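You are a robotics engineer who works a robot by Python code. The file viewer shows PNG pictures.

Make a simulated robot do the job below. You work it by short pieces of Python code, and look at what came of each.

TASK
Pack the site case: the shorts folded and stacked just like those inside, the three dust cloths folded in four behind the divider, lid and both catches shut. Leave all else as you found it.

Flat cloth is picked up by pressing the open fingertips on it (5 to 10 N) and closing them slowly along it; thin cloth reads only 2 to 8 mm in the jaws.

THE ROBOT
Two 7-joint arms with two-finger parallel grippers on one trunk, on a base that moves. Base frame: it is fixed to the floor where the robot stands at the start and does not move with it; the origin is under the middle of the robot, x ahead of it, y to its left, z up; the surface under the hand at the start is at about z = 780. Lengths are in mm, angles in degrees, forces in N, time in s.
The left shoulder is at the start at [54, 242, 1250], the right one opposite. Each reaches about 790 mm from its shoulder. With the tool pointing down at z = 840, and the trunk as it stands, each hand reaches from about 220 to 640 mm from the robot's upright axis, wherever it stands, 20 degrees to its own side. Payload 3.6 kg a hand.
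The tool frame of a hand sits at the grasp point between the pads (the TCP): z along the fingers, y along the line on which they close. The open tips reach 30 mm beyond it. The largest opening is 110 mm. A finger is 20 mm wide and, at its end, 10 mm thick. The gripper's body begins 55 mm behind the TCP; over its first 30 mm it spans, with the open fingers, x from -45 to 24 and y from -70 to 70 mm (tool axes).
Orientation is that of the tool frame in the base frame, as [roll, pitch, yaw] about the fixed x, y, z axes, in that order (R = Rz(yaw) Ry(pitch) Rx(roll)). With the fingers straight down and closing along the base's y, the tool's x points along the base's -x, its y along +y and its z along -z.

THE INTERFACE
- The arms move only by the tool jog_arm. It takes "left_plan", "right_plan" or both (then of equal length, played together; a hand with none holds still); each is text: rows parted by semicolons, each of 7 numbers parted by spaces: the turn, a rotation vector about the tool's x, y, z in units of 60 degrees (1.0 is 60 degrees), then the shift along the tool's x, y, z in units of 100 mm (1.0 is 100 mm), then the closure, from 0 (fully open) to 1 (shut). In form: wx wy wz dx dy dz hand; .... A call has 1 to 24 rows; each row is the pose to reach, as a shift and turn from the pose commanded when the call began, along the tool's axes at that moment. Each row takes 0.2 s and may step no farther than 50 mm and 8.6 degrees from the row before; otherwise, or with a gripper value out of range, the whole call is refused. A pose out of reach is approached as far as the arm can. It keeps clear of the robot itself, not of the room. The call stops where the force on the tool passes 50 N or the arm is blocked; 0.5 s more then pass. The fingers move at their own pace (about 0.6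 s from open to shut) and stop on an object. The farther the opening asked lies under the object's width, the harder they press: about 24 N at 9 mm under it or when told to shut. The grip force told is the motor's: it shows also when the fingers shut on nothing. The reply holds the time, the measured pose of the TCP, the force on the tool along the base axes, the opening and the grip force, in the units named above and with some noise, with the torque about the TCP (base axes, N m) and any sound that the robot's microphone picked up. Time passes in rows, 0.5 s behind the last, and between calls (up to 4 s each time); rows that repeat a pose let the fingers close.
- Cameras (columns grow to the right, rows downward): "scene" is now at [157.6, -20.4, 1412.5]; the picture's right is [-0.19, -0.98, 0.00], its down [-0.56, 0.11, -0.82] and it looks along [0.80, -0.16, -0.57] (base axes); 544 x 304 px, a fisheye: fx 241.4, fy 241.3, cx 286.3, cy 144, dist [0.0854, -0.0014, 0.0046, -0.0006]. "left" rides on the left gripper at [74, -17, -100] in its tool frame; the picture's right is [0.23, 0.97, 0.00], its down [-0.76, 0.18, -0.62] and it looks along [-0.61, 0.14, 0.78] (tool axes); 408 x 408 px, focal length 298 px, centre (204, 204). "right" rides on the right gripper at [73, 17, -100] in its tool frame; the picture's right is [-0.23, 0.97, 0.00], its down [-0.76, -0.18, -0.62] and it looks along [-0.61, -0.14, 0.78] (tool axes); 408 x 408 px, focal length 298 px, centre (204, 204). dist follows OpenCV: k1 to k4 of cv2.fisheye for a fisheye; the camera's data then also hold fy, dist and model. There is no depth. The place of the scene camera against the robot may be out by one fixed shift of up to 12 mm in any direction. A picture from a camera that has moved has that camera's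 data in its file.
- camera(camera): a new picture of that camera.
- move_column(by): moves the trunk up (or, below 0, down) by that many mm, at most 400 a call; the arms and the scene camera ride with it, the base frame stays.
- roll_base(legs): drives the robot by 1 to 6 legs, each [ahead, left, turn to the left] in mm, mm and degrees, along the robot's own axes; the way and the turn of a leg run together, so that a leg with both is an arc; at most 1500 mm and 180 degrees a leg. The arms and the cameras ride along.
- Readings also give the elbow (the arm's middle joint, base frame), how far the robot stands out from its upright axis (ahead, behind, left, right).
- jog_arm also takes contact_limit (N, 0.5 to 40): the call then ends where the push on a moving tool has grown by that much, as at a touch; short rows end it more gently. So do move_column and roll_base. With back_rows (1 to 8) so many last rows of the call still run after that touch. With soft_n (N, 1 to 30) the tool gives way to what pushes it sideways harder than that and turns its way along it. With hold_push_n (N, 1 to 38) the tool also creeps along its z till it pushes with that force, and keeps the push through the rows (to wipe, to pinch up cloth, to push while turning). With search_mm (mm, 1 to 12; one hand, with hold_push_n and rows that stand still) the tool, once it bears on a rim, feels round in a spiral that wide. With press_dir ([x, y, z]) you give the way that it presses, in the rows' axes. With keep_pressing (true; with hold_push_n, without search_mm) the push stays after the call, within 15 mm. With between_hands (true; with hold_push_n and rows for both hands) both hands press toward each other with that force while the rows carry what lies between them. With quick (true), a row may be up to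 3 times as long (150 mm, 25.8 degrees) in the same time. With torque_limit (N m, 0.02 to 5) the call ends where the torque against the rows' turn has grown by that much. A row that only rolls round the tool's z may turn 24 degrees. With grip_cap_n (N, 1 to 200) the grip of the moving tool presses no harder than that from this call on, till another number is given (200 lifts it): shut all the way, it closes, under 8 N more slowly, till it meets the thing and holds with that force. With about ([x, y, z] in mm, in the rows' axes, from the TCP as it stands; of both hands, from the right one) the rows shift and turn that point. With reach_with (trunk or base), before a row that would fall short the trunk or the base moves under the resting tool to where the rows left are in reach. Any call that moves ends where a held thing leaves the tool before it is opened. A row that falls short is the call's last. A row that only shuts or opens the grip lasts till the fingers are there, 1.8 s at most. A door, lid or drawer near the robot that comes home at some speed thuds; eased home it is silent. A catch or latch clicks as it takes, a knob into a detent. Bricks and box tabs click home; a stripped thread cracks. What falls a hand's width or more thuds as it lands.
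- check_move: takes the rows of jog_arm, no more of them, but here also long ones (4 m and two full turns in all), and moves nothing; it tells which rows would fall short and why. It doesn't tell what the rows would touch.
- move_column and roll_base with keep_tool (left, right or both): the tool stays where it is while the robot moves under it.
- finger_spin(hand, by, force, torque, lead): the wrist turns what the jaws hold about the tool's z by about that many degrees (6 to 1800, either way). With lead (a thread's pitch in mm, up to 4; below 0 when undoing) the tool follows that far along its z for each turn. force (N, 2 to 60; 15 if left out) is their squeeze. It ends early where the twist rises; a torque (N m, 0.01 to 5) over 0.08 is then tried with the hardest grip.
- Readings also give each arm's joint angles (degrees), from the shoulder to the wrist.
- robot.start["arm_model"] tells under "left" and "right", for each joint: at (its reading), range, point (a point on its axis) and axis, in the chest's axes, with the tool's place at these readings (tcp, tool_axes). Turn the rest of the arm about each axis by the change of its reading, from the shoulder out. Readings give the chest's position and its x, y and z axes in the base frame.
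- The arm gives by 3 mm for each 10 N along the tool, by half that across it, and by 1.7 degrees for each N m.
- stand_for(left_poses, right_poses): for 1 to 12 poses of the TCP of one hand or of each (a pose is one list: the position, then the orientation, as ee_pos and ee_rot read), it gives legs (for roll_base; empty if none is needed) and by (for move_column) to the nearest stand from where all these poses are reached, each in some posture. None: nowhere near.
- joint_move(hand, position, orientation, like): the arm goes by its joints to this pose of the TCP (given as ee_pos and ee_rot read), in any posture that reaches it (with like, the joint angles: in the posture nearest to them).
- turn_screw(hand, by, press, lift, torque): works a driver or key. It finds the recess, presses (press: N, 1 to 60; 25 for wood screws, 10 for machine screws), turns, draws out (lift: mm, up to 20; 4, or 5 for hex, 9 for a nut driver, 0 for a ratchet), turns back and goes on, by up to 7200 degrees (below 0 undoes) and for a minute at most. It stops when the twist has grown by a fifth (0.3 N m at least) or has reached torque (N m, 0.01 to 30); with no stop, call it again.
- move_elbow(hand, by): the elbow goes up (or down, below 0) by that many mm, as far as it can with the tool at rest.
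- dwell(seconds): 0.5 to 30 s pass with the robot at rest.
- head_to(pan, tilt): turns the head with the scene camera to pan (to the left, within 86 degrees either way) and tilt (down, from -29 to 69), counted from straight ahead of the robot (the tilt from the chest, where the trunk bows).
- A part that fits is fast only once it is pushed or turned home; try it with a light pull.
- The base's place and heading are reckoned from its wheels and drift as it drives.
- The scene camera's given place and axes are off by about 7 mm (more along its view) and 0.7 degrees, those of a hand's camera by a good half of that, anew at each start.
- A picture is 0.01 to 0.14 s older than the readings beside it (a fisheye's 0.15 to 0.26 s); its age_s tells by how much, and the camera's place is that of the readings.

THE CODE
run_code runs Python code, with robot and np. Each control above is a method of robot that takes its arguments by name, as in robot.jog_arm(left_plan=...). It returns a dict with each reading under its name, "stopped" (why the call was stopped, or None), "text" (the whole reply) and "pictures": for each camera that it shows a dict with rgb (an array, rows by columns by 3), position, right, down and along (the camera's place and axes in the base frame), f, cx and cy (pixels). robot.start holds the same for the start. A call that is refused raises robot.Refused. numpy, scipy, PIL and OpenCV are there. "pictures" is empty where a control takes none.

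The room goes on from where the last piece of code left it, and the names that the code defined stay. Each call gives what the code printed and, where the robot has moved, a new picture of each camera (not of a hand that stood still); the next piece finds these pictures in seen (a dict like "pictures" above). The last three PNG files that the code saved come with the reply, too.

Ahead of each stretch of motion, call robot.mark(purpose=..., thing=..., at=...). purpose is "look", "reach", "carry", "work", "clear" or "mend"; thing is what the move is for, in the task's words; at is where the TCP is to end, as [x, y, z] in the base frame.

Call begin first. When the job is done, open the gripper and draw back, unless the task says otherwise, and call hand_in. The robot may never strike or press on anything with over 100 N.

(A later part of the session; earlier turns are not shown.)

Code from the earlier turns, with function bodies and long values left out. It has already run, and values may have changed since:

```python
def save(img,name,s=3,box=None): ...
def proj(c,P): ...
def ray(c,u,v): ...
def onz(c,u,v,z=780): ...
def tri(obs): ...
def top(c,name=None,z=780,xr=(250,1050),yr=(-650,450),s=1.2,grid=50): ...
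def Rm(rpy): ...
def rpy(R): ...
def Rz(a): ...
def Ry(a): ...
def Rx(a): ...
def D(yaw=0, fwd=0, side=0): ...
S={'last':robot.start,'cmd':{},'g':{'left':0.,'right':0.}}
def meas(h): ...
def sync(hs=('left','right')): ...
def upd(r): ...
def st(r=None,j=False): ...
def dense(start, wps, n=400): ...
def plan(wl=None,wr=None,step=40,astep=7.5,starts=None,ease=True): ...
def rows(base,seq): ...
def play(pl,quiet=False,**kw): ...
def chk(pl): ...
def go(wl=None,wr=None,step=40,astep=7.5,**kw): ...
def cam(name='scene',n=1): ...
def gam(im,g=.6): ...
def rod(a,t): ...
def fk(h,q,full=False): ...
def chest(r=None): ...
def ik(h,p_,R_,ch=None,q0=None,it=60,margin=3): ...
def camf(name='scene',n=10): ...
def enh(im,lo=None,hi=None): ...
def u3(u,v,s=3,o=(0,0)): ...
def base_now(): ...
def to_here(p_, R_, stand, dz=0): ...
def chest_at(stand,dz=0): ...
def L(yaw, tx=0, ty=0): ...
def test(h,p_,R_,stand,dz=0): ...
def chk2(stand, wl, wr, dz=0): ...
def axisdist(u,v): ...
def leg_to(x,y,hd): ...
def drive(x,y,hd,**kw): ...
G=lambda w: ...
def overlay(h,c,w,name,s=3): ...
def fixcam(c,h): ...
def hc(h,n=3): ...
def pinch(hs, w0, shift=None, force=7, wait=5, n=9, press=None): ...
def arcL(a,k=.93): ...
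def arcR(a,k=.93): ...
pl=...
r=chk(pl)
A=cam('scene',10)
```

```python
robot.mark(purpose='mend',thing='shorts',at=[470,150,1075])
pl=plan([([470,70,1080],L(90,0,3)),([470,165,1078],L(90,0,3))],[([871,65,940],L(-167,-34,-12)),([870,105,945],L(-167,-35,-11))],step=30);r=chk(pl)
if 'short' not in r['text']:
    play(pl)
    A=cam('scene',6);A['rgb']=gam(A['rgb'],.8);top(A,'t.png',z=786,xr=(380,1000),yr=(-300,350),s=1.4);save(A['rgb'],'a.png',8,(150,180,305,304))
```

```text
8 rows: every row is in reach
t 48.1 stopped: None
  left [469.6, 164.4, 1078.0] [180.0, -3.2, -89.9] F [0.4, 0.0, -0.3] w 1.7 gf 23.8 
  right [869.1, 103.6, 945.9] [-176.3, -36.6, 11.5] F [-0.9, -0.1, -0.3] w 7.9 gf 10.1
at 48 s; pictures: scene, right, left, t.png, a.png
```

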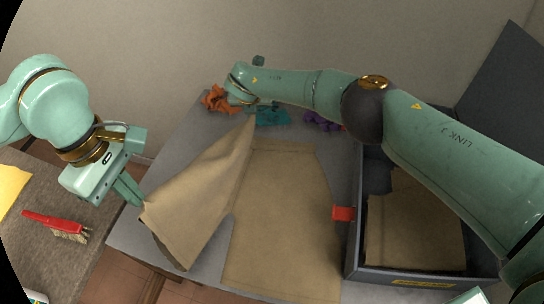

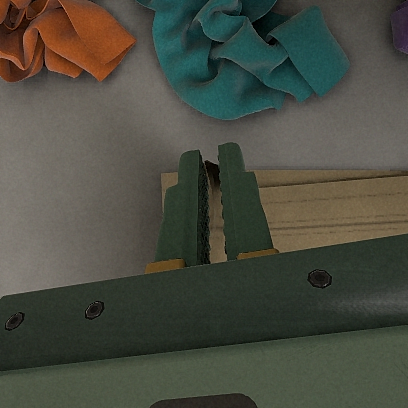

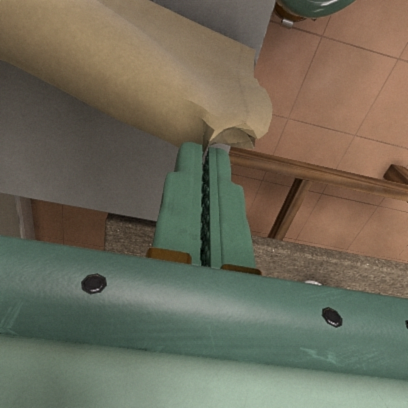

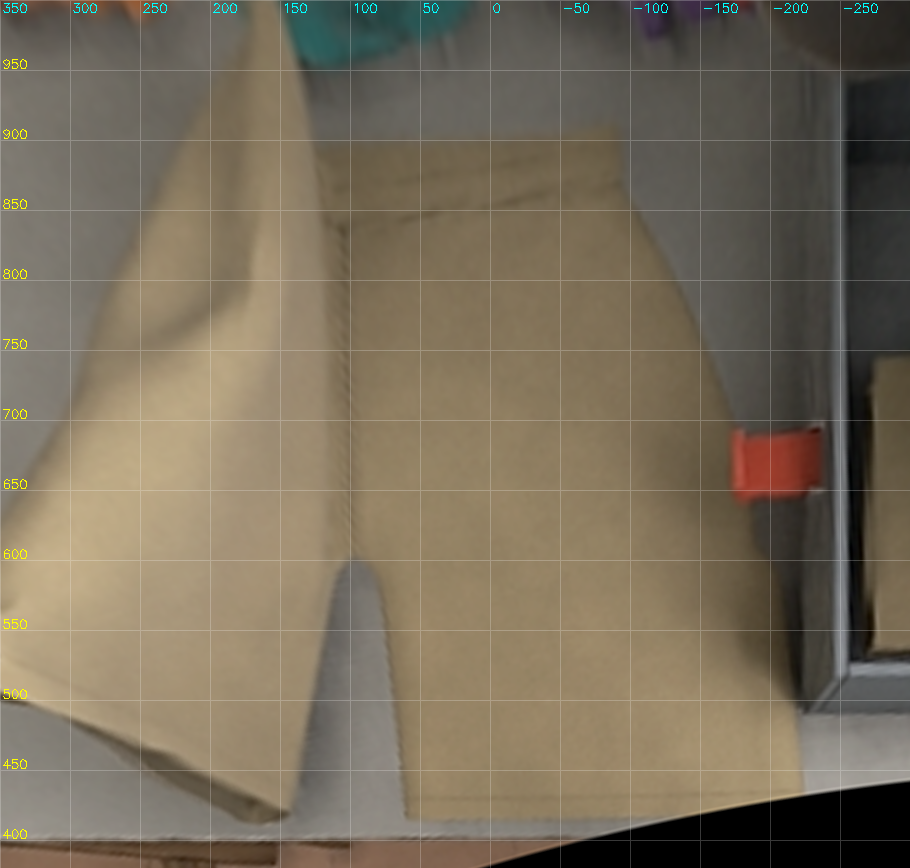

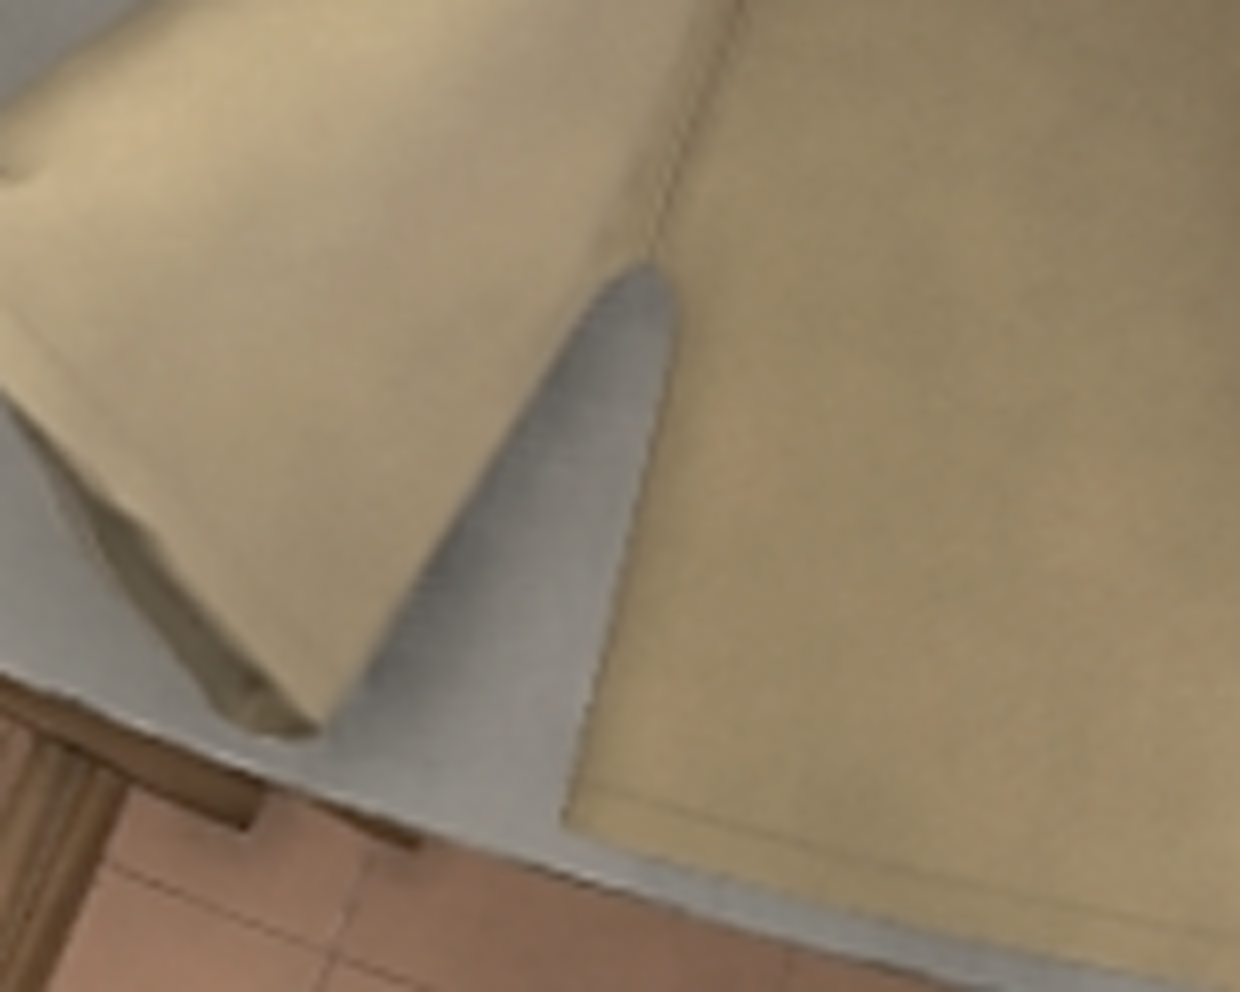

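```python
robot.mark(purpose='work',thing='shorts',at=[463,-160,835])
go([([469,70,1058],L(90,0,3)),([468,0,1028],L(90,0,3)),([466,-40,975],L(90,0,3))],[([871,75,938],L(-167,-34,-12)),([872,45,922],L(-167,-34,-14)),([873,18,905],L(-168,-33,-16))],step=28)
A=cam('scene',6);A['rgb']=gam(A['rgb'],.8);top(A,'t.png',z=786,xr=(380,1000),yr=(-300,350),s=1.4);save(A['rgb'],'a.png',8,(180,180,335,304))
```

```text
t 51.0 stopped: None
  left [465.4, -40.8, 975.6] [-180.0, -3.1, -89.9] F [0.0, 0.6, -0.6] w 1.7 gf 24.1 
  right [872.2, 17.1, 906.0] [-169.7, -35.4, 8.5] F [-0.7, -0.1, -0.4] w 7.9 gf 10.0
at 51 s; pictures: scene, right, left, t.png, a.png
```

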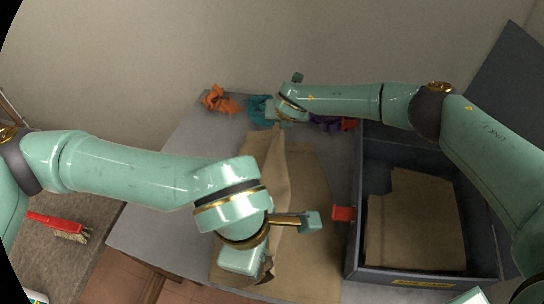

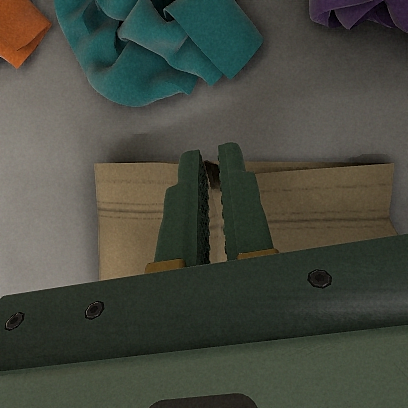

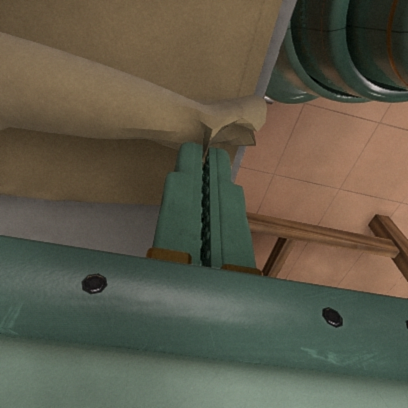

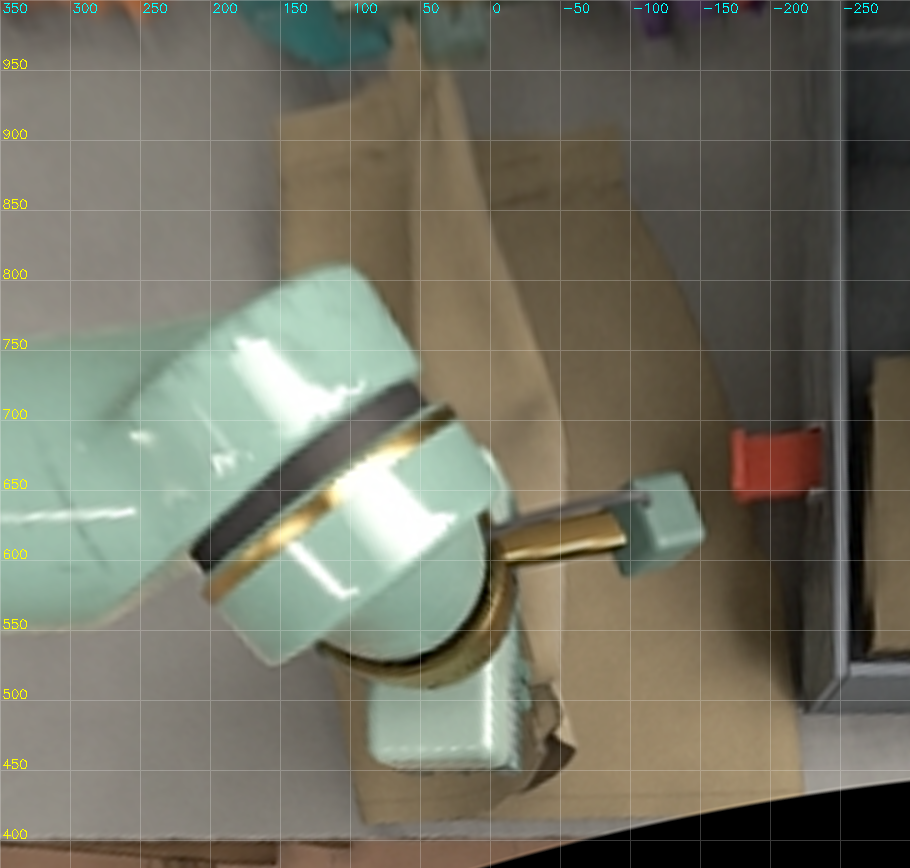

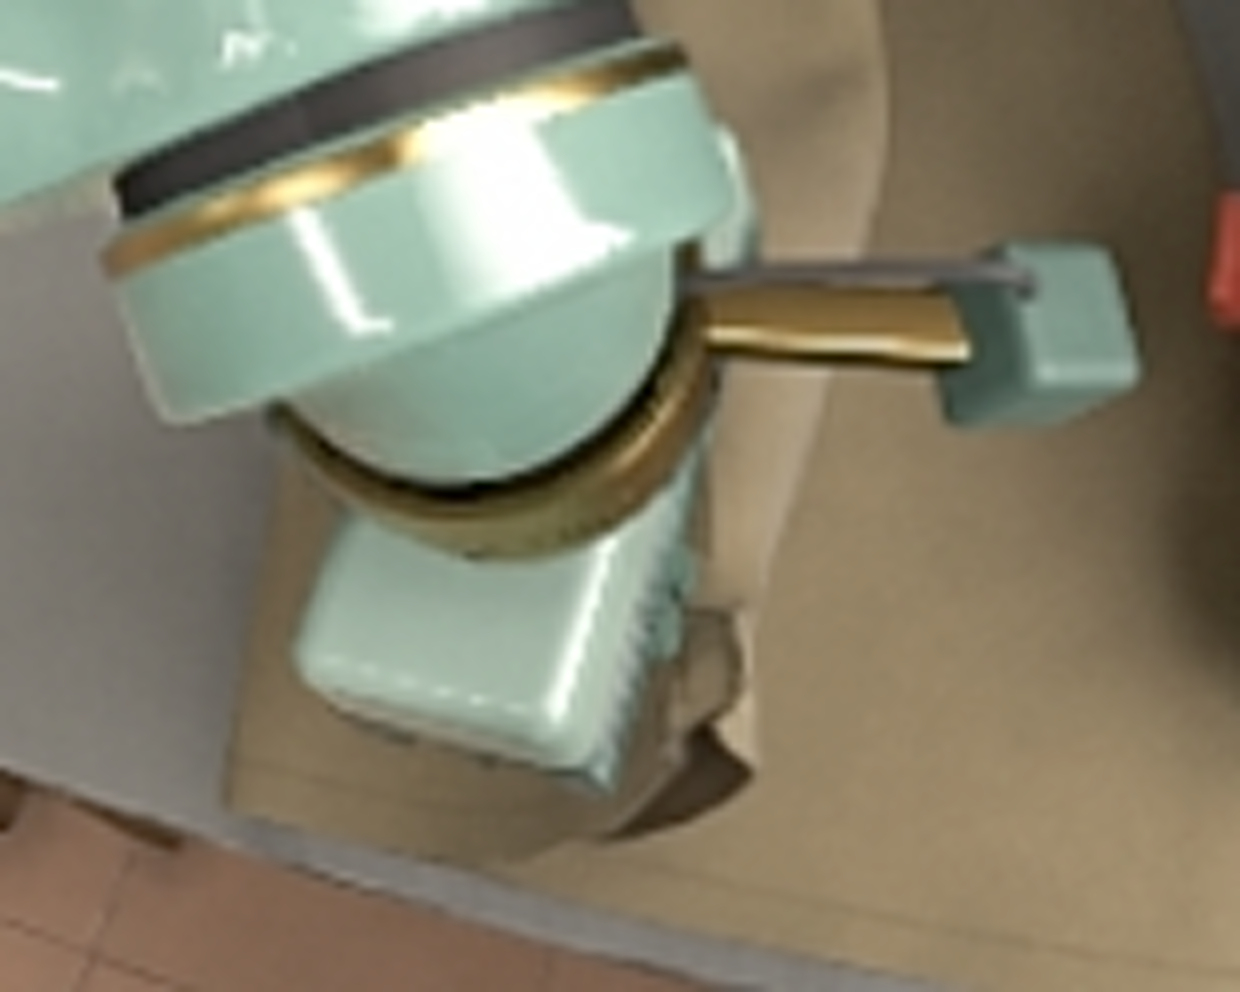

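```python
st()
RL=L(93,0,5);RR=L(-172,-30,-26)
pl=plan([([465,-105,905],L(92,0,4)),([463,-160,835],RL)],[([873,-28,868],L(-170,-32,-21)),([874,-66,832],RR)],step=25);r=chk(pl)
if 'short' not in r['text']:
    robot.mark(purpose='work',thing='shorts',at=[463,-160,835])
    play(pl)
    A=cam('scene',6);A['rgb']=gam(A['rgb'],.8);top(A,'t.png',z=790,xr=(380,1000),yr=(-300,250),s=1.6)
```

```text
t 51.0 stopped: None
  left [465.4, -40.8, 975.6] [-180.0, -3.1, -89.9] F [0.0, 0.6, -0.6] w 1.7 gf 24.1 
  right [872.2, 17.1, 906.0] [-169.7, -35.4, 8.5] F [-0.7, -0.1, -0.4] w 7.9 gf 10.0 
9 rows: every row is in reach
t 53.8 stopped: None
  left [462.1, -160.6, 835.8] [179.7, -4.9, -87.0] F [0.1, 0.7, -0.2] w 1.7 gf 24.5 
  right [873.5, -66.6, 833.2] [-155.5, -32.5, 0.8] F [-0.6, 1.0, 0.2] w 8.0 gf 10.4
at 54 s; pictures: scene, right, left, t.png
```

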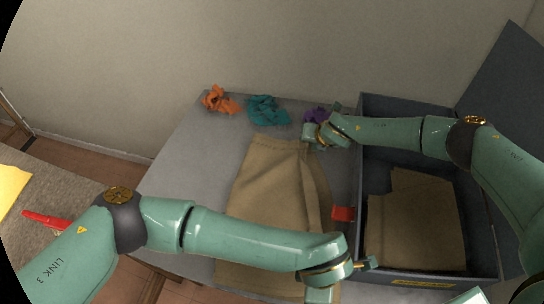

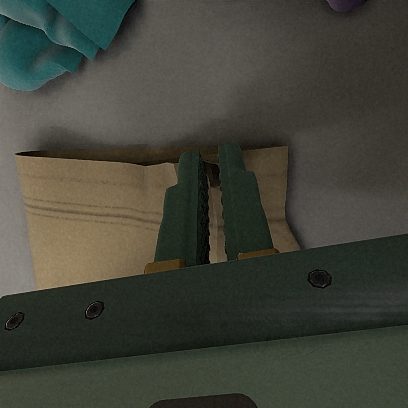

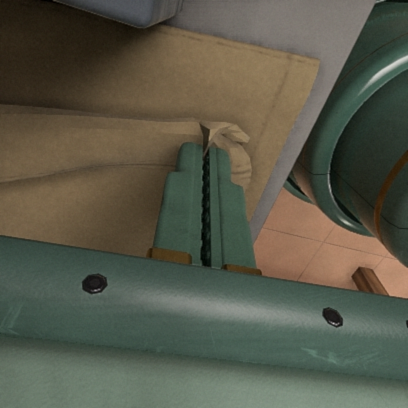

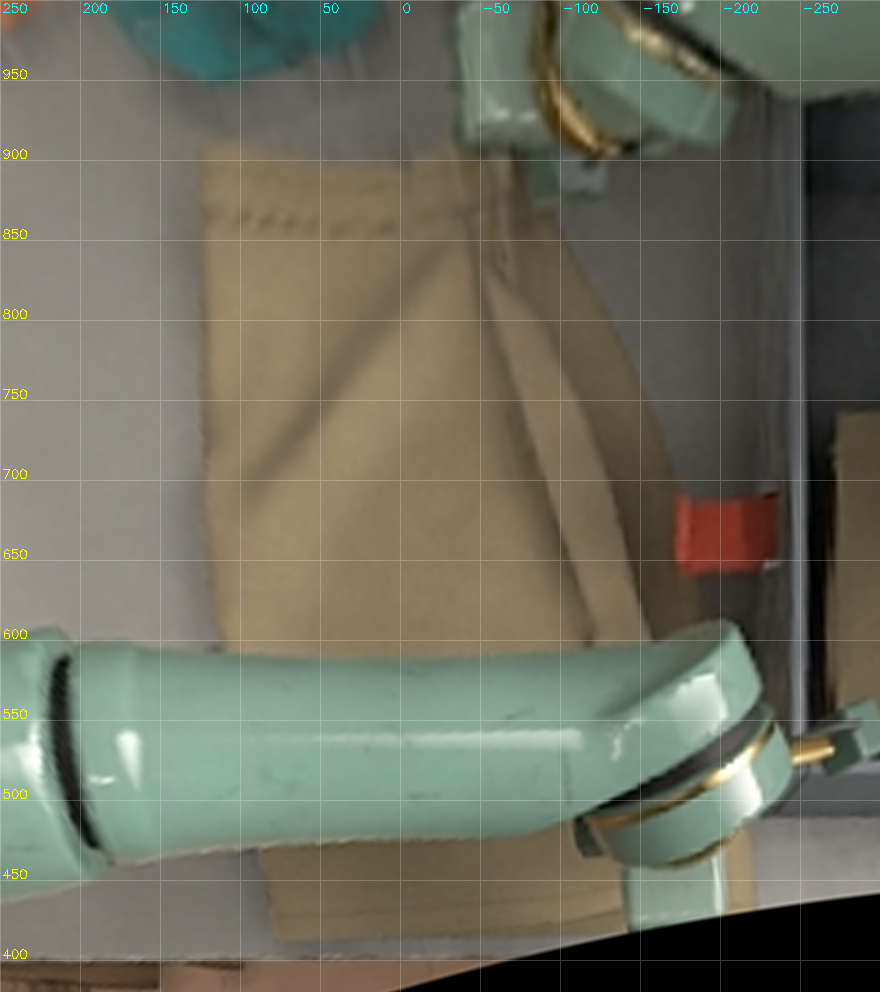

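```python
robot.mark(purpose='clear',thing='shorts',at=[463,-150,920])
go([([463,-168,832],RL,1),([460,-172,832],RL,G(30)),([460,-178,850],RL,G(40)),([470,-150,920],L(92,0,8),G(45))],
   [([874,-68,830],RR,1),([874,-72,830],RR,G(36)),([872,-84,850],RR,G(42)),([840,-90,920],L(-165,-24,-16),G(45))],step=[8,2,12,35])
A=cam('scene',6);A['rgb']=gam(A['rgb'],.8);top(A,'t.png',z=790,xr=(380,1000),yr=(-300,250),s=1.6)
```

```text
t 56.2 stopped: None
  left [469.3, -150.7, 920.9] [179.9, -8.2, -88.0] F [0.2, 0.1, -0.2] w 44.3 gf 0.0 
  right [840.2, -91.3, 920.9] [-170.0, -27.3, 12.6] F [-0.2, 0.2, 0.1] w 44.8 gf 0.1
at 56 s; pictures: scene, right, left, t.png
```

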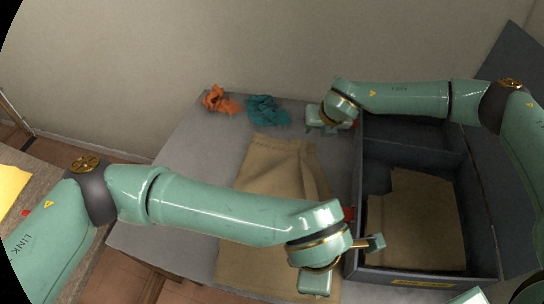

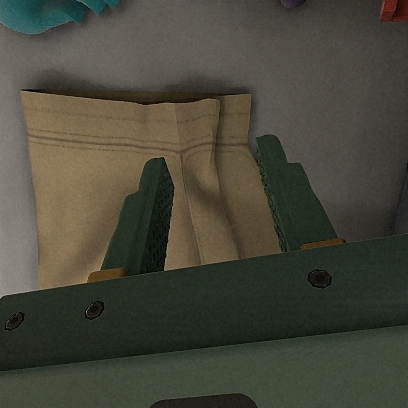

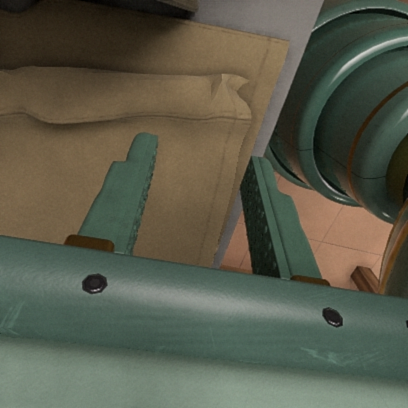

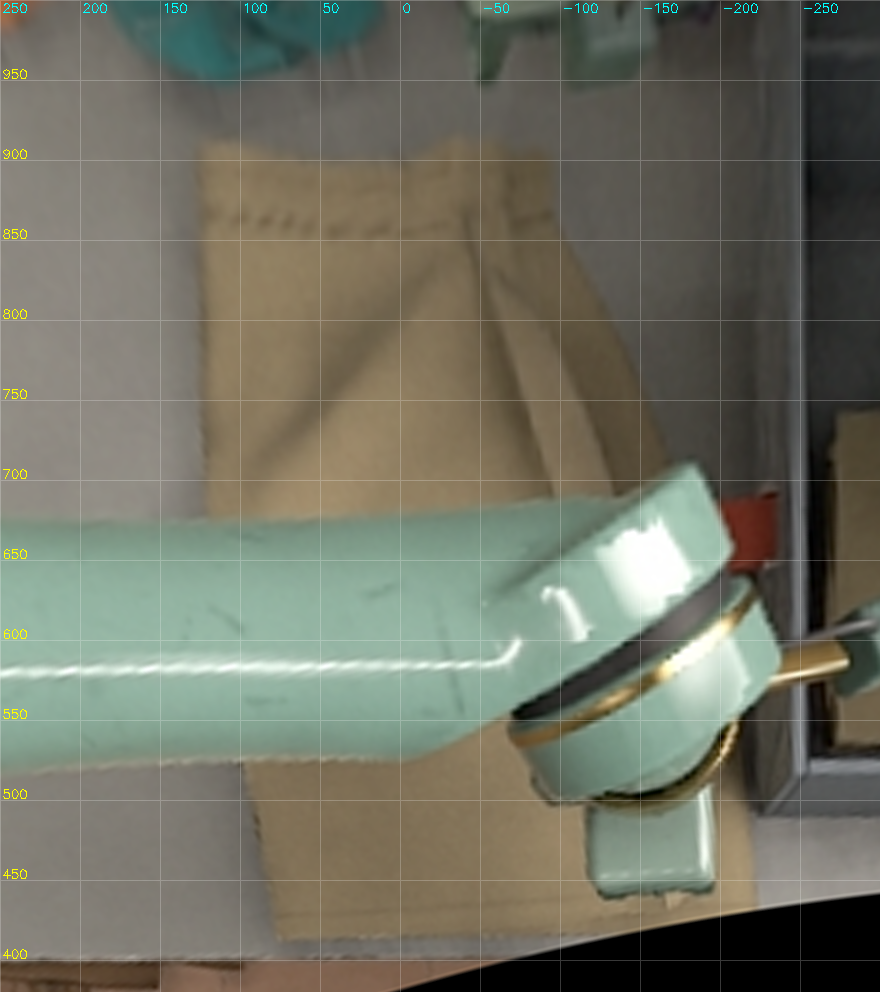

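```python
cl=hc('left',5);cl['rgb']=gam(cl['rgb'],.6);top(cl,'t1.png',z=795,xr=(390,650),yr=(-260,-40),s=4,grid=20)
cr=hc('right',5);cr['rgb']=gam(cr['rgb'],.6);top(cr,'t2.png',z=795,xr=(680,940),yr=(-180,140),s=3.5,grid=20)
```

```text
at 56 s; pictures: t1.png, t2.png
```

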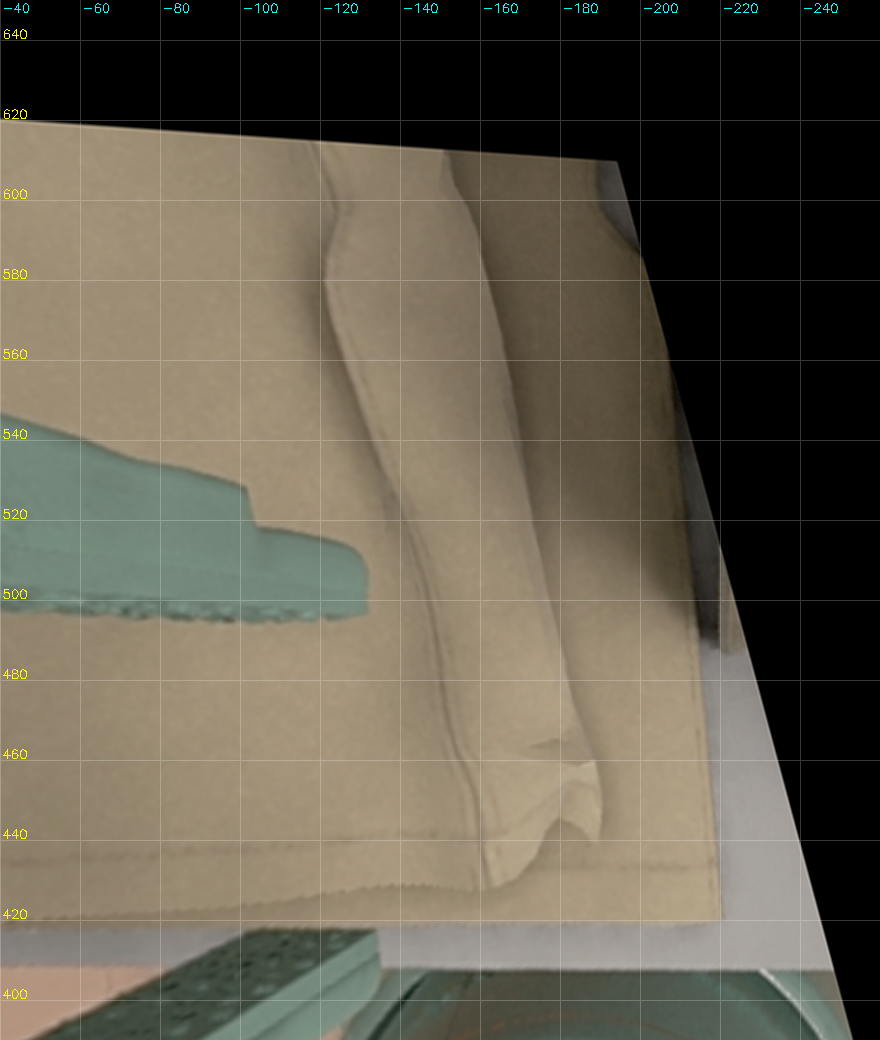

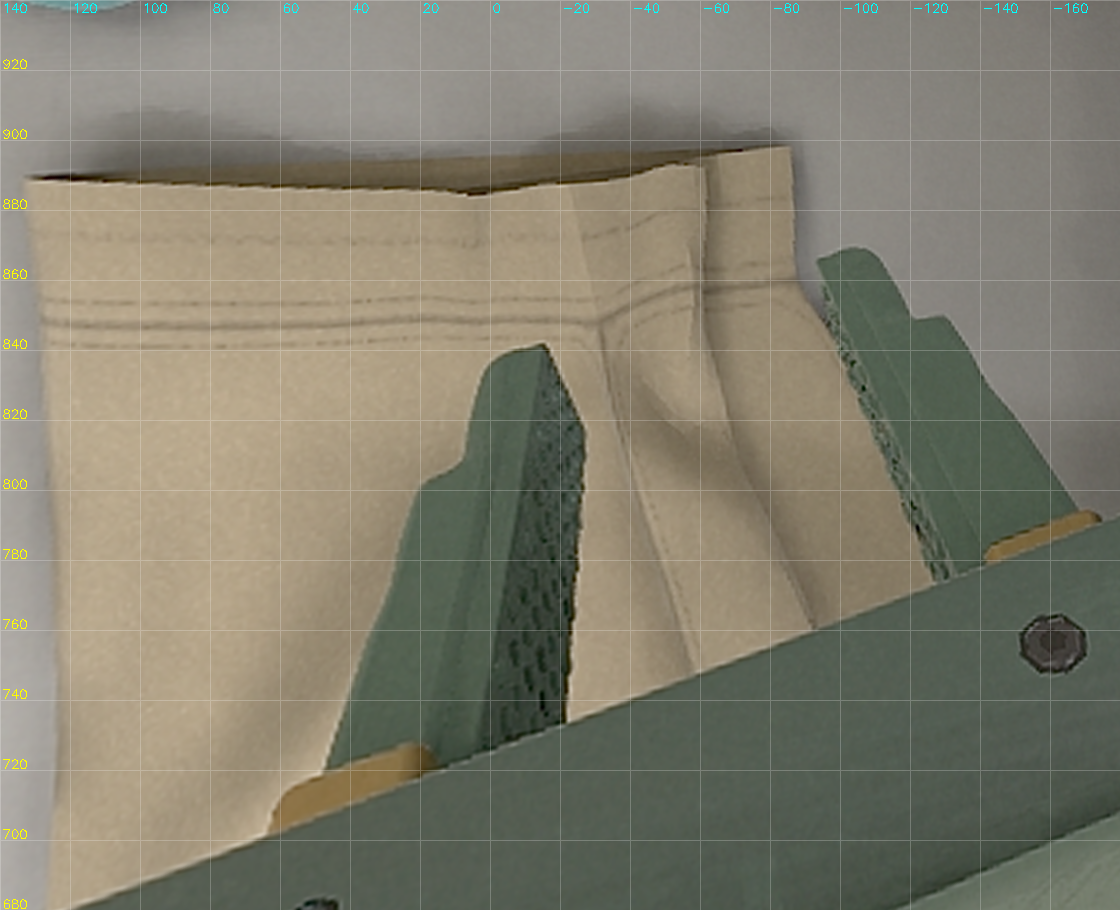

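```python
RL=L(106,-1.7,6);RR=L(-72)
pl=plan([([495,-132,880],L(100,0,7),G(90)),([507,-127,832],RL,G(105))],[([790,-55,885],L(-105,-8,-4),G(90)),([772,-43,832],RR,G(105))],step=30,astep=8);r=chk(pl)
if 'short' not in r['text']:
    robot.mark(purpose='mend',thing='shorts',at=[507,-127,815])
    play(pl,quiet=True)
    if not S['bad']:
        play({h:[(*S['cmd'][h],G(105))]*8 for h in ('left','right')},hold_push_n=2)
        save(gam(cam('left',2)['rgb'],.6),'l.png',2);save(gam(cam('right',2)['rgb'],.6),'r.png',2)
```

```text
14 rows: every row is in reach
t 61.7 stopped: None
  left [506.7, -128.2, 827.1] [179.8, -6.3, -74.1] F [0.1, 0.3, -0.1] w 105.2 gf 0.1 
  right [771.6, -43.8, 827.3] [-179.9, -0.1, 108.1] F [-0.2, 0.2, 0.4] w 103.6 gf 0.1
at 62 s; pictures: scene, right, left, l.png, r.png
```

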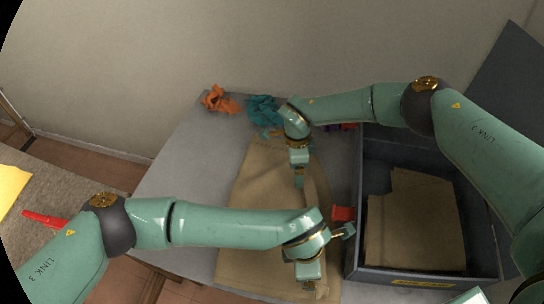

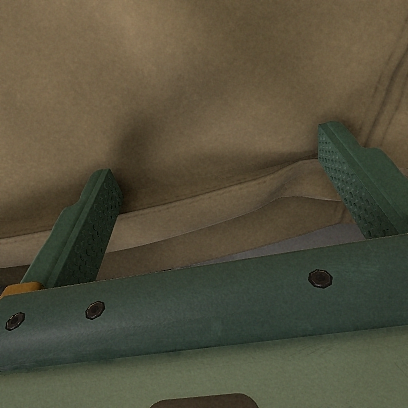

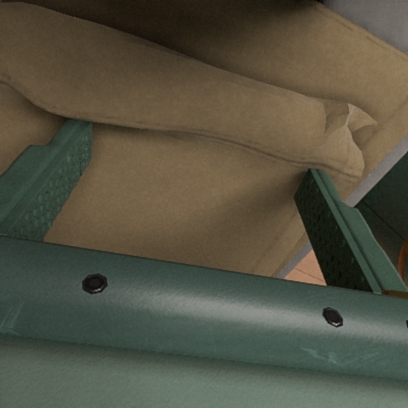

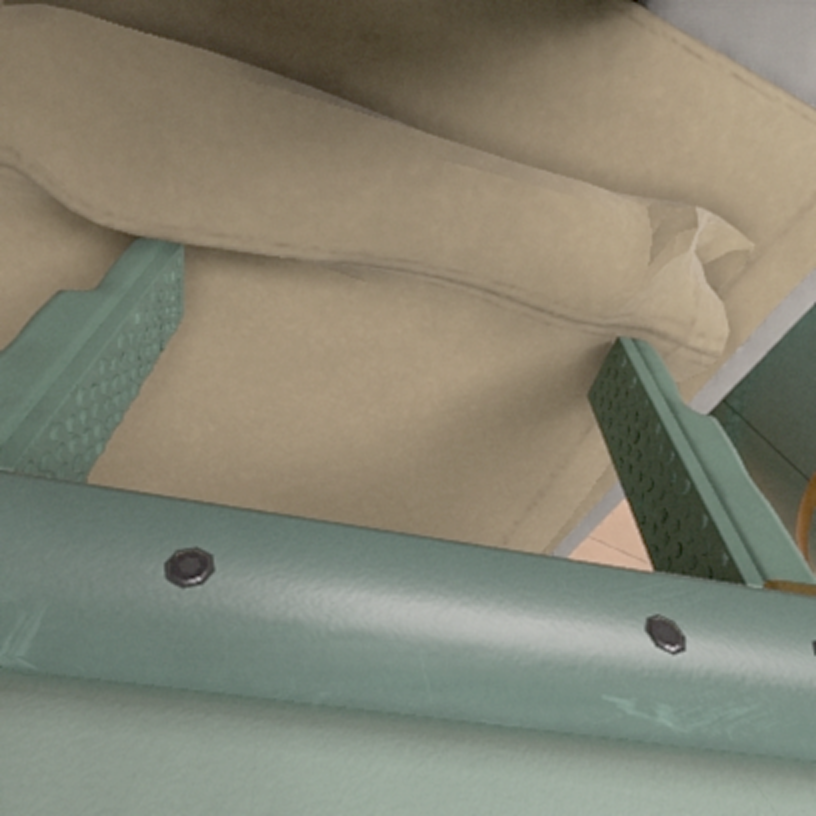

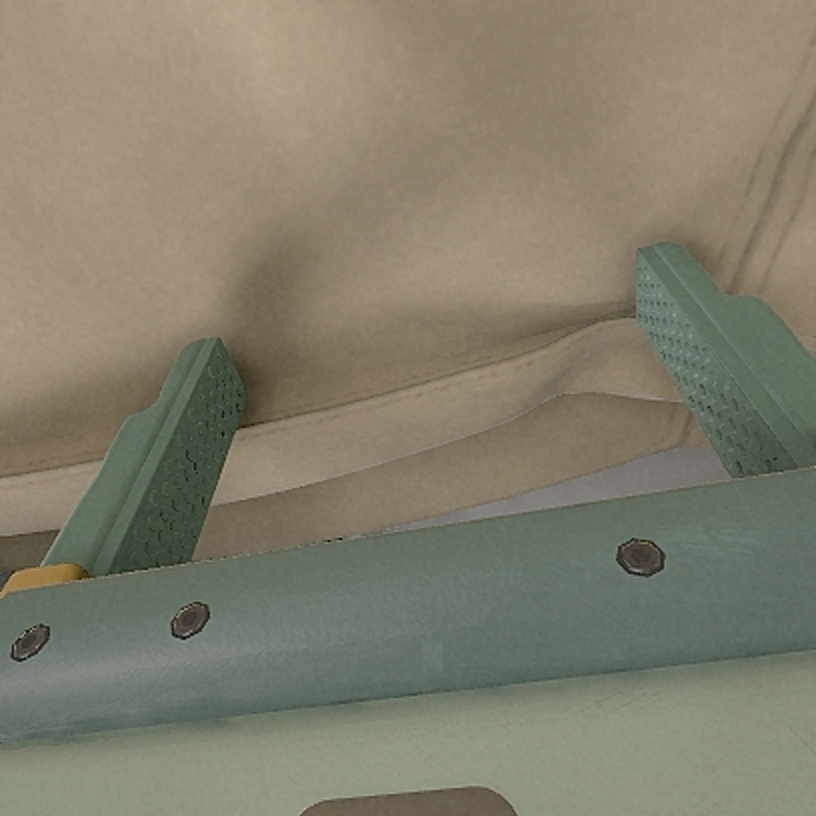

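```python
robot.mark(purpose='mend',thing='shorts',at=[511,-157,816])
go([([507,-128,816],RL),([511,-157,816],L(106,-2.5,9))],[([772,-44,817],RR),([777,-76,817],RR)],step=8,contact_limit=5)
save(gam(cam('left',2)['rgb'],.6),'l.png',2);save(gam(cam('right',2)['rgb'],.6),'r.png',2)
A=cam('scene',6);A['rgb']=gam(A['rgb'],.8);top(A,'t.png',z=790,xr=(380,1000),yr=(-300,250),s=1.6)
```

```text
t 64.0 stopped: None
  left [510.2, -156.6, 816.0] [180.0, -9.1, -74.1] F [-0.4, 1.3, 0.7] w 105.2 gf 0.1 
  right [776.7, -76.0, 817.0] [-180.0, -0.1, 108.1] F [-0.2, 1.2, 1.6] w 103.6 gf 0.1
at 64 s; pictures: scene, right, left, l.png, r.png, t.png
```

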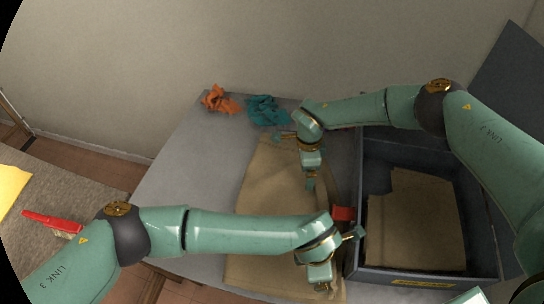

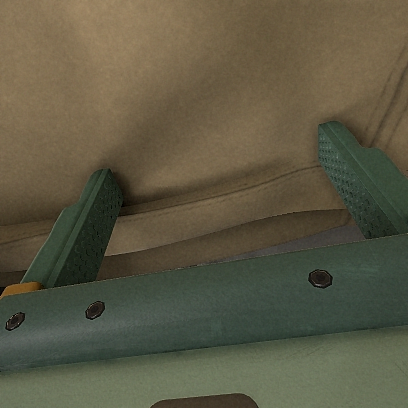

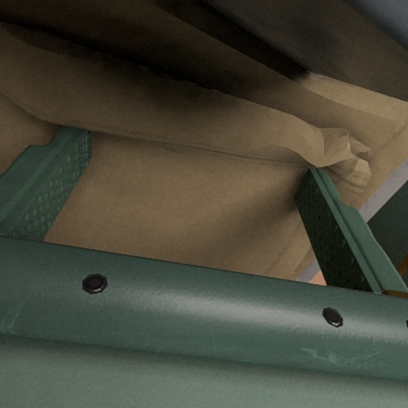

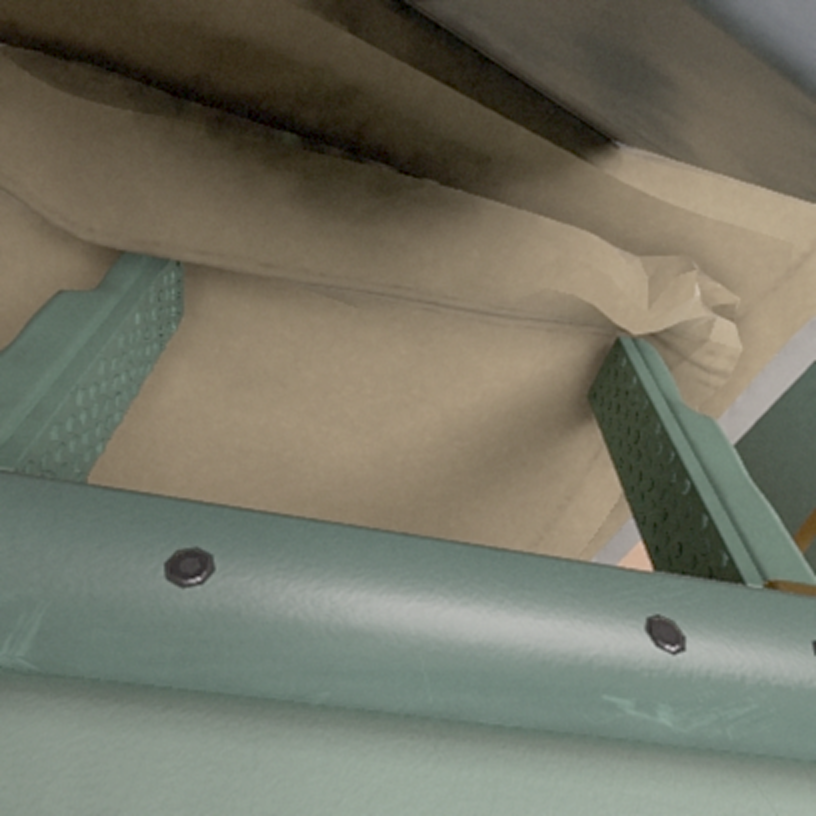

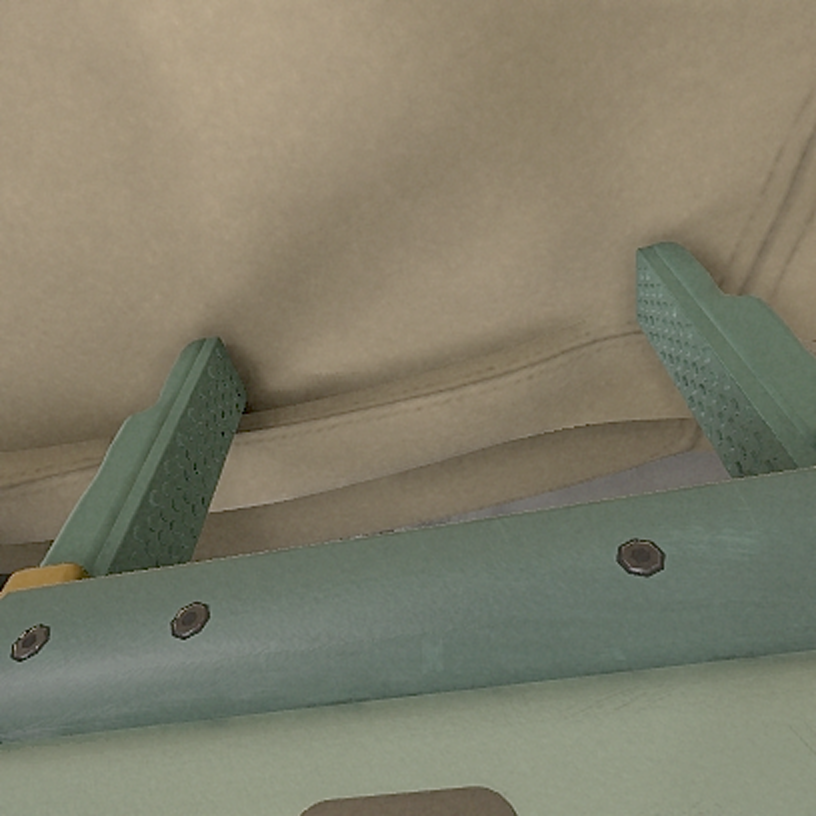

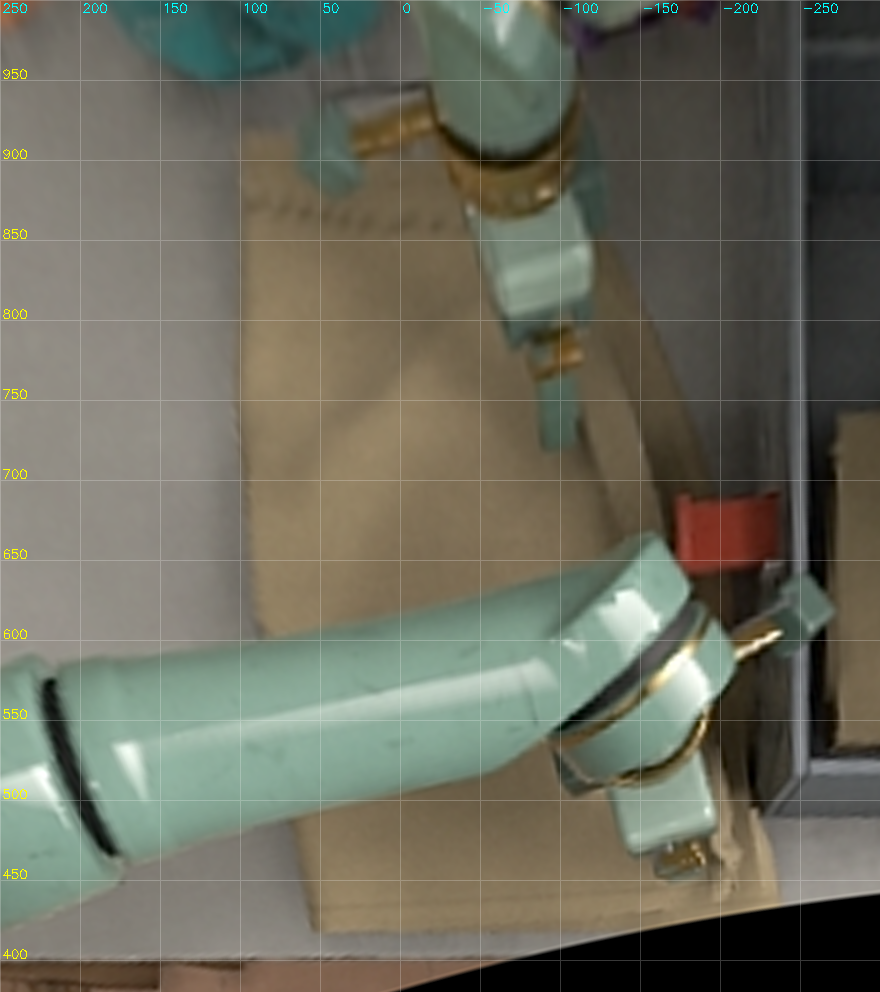

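```python
robot.mark(purpose='mend',thing='shorts',at=[510,-95,815])
RL=L(106,-1.7,6)
go([([510,-95,814.5],RL)],[([777,-14,816],RR)],step=12)
A=cam('scene',6);A['rgb']=gam(A['rgb'],.8);top(A,'t.png',z=790,xr=(380,1000),yr=(-300,350),s=1.6)
```

```text
t 65.7 stopped: None
  left [509.3, -95.2, 815.0] [-179.9, -6.5, -73.8] F [0.5, -0.4, 1.3] w 105.2 gf 0.0 
  right [776.9, -14.5, 816.7] [-179.9, 0.0, 108.0] F [-1.1, -0.7, 2.3] w 103.6 gf 0.1
at 66 s; pictures: scene, right, left, t.png
```

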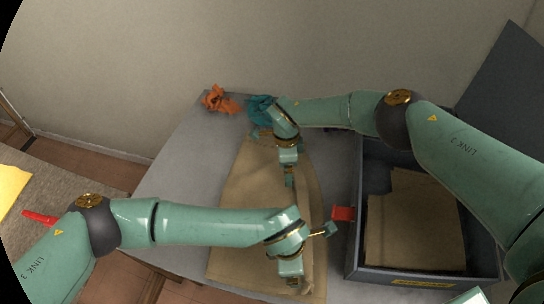

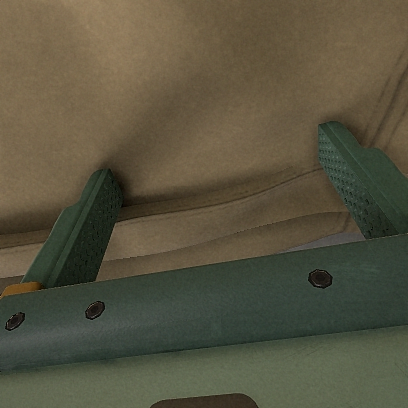

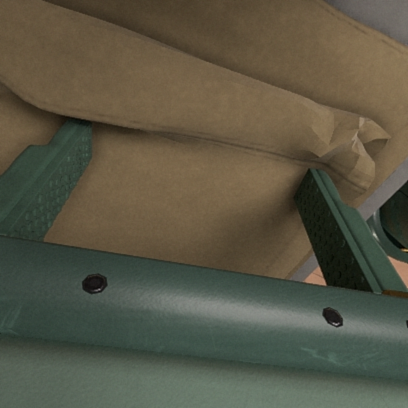

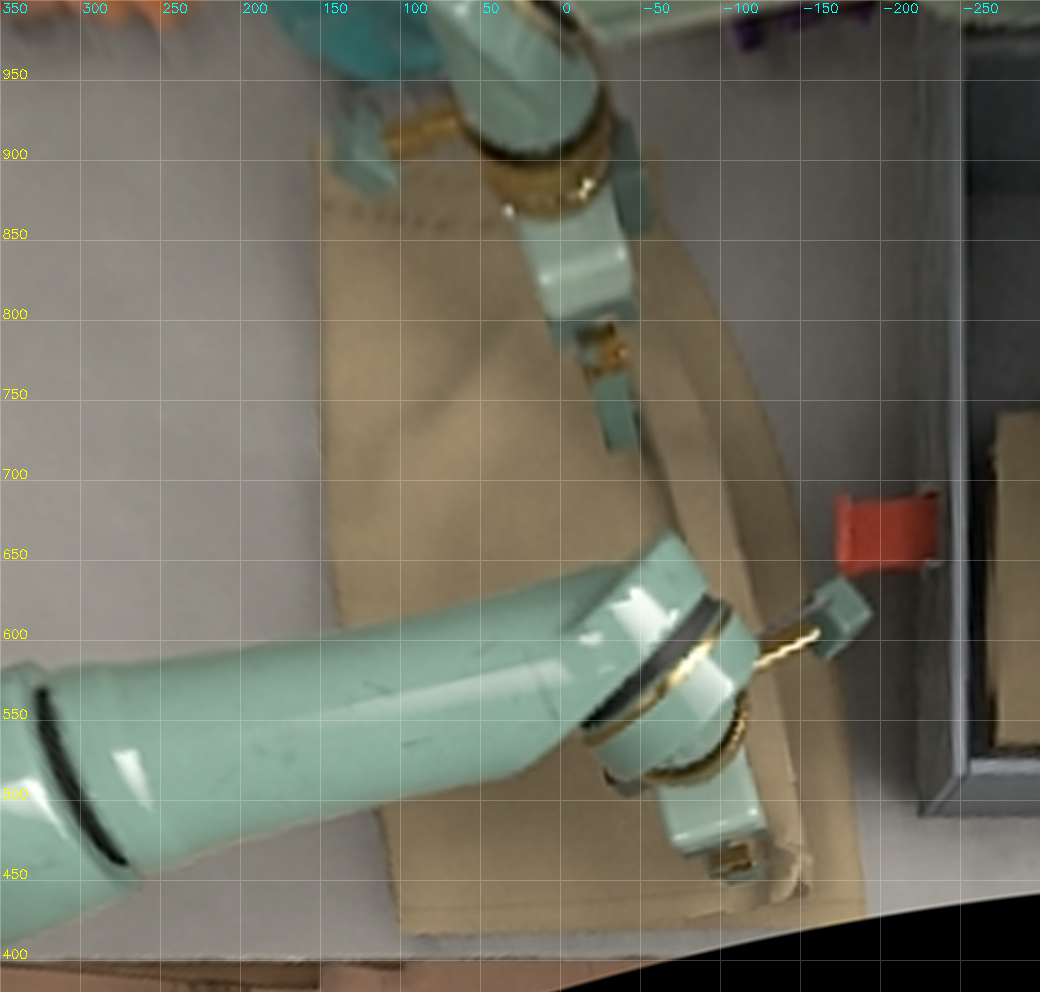

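```python
robot.mark(purpose='mend',thing='shorts',at=[512,-10,815])
go([([512,-10,814.5],RL)],[([775,62,816.5],RR)],step=16,quiet=True)
if not S['bad']:
    pl=plan([([505,-12,850],L(100,0,4),G(95)),([480,-35,885],L(50),G(70)),([478,-42,880],L(10),G(62))],
            [([775,62,850],L(-78,-4,0),G(95)),([778,55,885],L(-120,-16,-4),G(75)),([780,50,880],L(-160,-26,-9),G(70))],step=30,astep=8);r=chk(pl)
    if 'short' not in r['text']:
        robot.mark(purpose='mend',thing='shorts',at=[478,-42,880])
        play(pl);st(j=True)
        cl=hc('left',4);cl['rgb']=gam(cl['rgb'],.6);top(cl,'t1.png',z=795,xr=(390,650),yr=(-160,80),s=4,grid=20)
        cr=hc('right',4);cr['rgb']=gam(cr['rgb'],.6);top(cr,'t2.png',z=795,xr=(680,940),yr=(-80,240),s=3.5,grid=20)
        A=cam('scene',6);A['rgb']=gam(A['rgb'],.8);top(A,'t.png',z=790,xr=(380,1000),yr=(-300,350),s=1.6)
```

```text
!! left off by 20.5 0.3
!! right off by 32.6 0.1
t 67.2 stopped: None
  left [511.4, -30.5, 815.1] [180.0, -6.5, -73.8] F [-0.4, -0.8, 1.0] w 105.2 gf 0.5 
  right [774.5, 29.4, 817.2] [179.9, 0.0, 107.9] F [-0.4, 0.0, 1.7] w 103.6 gf 0.1
at 67 s; pictures: scene, right, left
```

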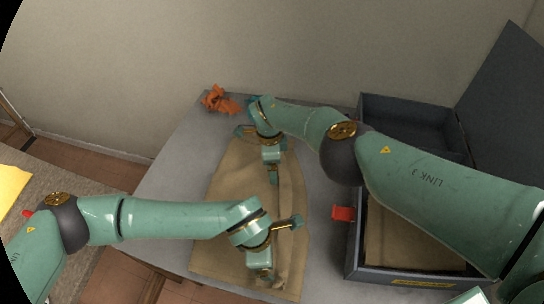

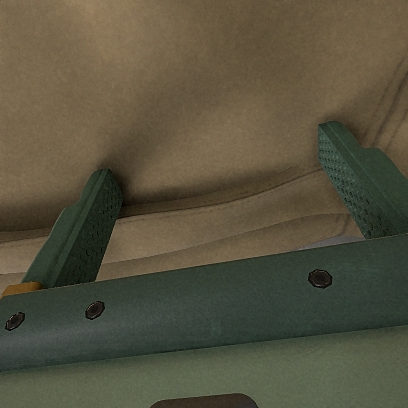

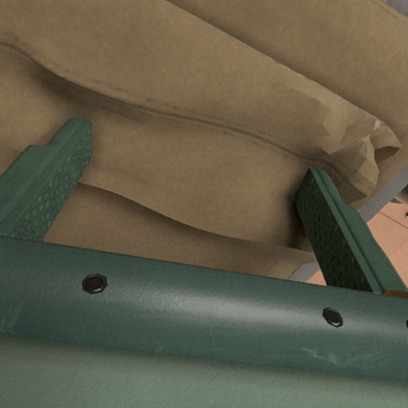

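```python
print(S['last']['text'][-400:])
pl=plan([([505,-32,850],L(100,0,4),G(95)),([480,-55,885],L(50),G(70)),([476,-62,880],L(10),G(62))],
        [([772,26,850],L(-78,-6,0),G(95)),([778,22,885],L(-120,-16,-4),G(75)),([780,16,880],L(-160,-24,-8),G(70))],step=30,astep=8);r=chk(pl)
if 'short' not in r['text']:
    robot.mark(purpose='mend',thing='shorts',at=[476,-62,880])
    play(pl,quiet=True);st(j=True)
    cl=hc('left',4);cl['rgb']=gam(cl['rgb'],.6);top(cl,'t1.png',z=795,xr=(390,650),yr=(-180,80),s=3.5,grid=20)
    cr=hc('right',4);cr['rgb']=gam(cr['rgb'],.6);top(cr,'t2.png',z=795,xr=(680,940),yr=(-100,220),s=3.5,grid=20)
    A=cam('scene',6);A['rgb']=gam(A['rgb'],.8);top(A,'t.png',z=790,xr=(380,1000),yr=(-300,350),s=1.6)
```

```text
turn about the tool's z of: [170.0, -220.0]
right joints allow a turn about the tool's z of: [250.0, -90.0]
trunk travel left (down, up): [-365.0, 398.0]
robot x, y, heading: [212.5, -159.5, 27.8]
stands out: [650.0, 280.0, 330.0, 300.0]
chest position: [244.7, -146.8, 1252.5]
chest axes: [[0.8808, 0.4639, -0.0954], [-0.466, 0.8848, 0.0002], [0.0845, 0.0443, 0.9954]]
head pan, tilt: [-15.0, 47.9]
14 rows: every row is in reach
t 70.7 stopped: None
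  left [476.1, -62.5, 879.5] [179.9, 0.3, -170.3] F [-0.1, 0.1, -0.2] w 61.3 gf 0.0 ([90.7, -2.0, -121.0, 108.9, -127.0, 74.3, -102.6], [439.1, 188.0, 1209.1])
  right [780.2, 16.0, 879.8] [179.5, -25.3, 20.3] F [-0.6, 0.5, 0.5] w 69.6 gf 0.0 ([84.2, 16.7, -110.6, 74.6, -141.8, 68.5, 63.6], [669.1, -268.1, 1179.2])
at 71 s; pictures: scene, right, left, t1.png, t2.png, t.png
```

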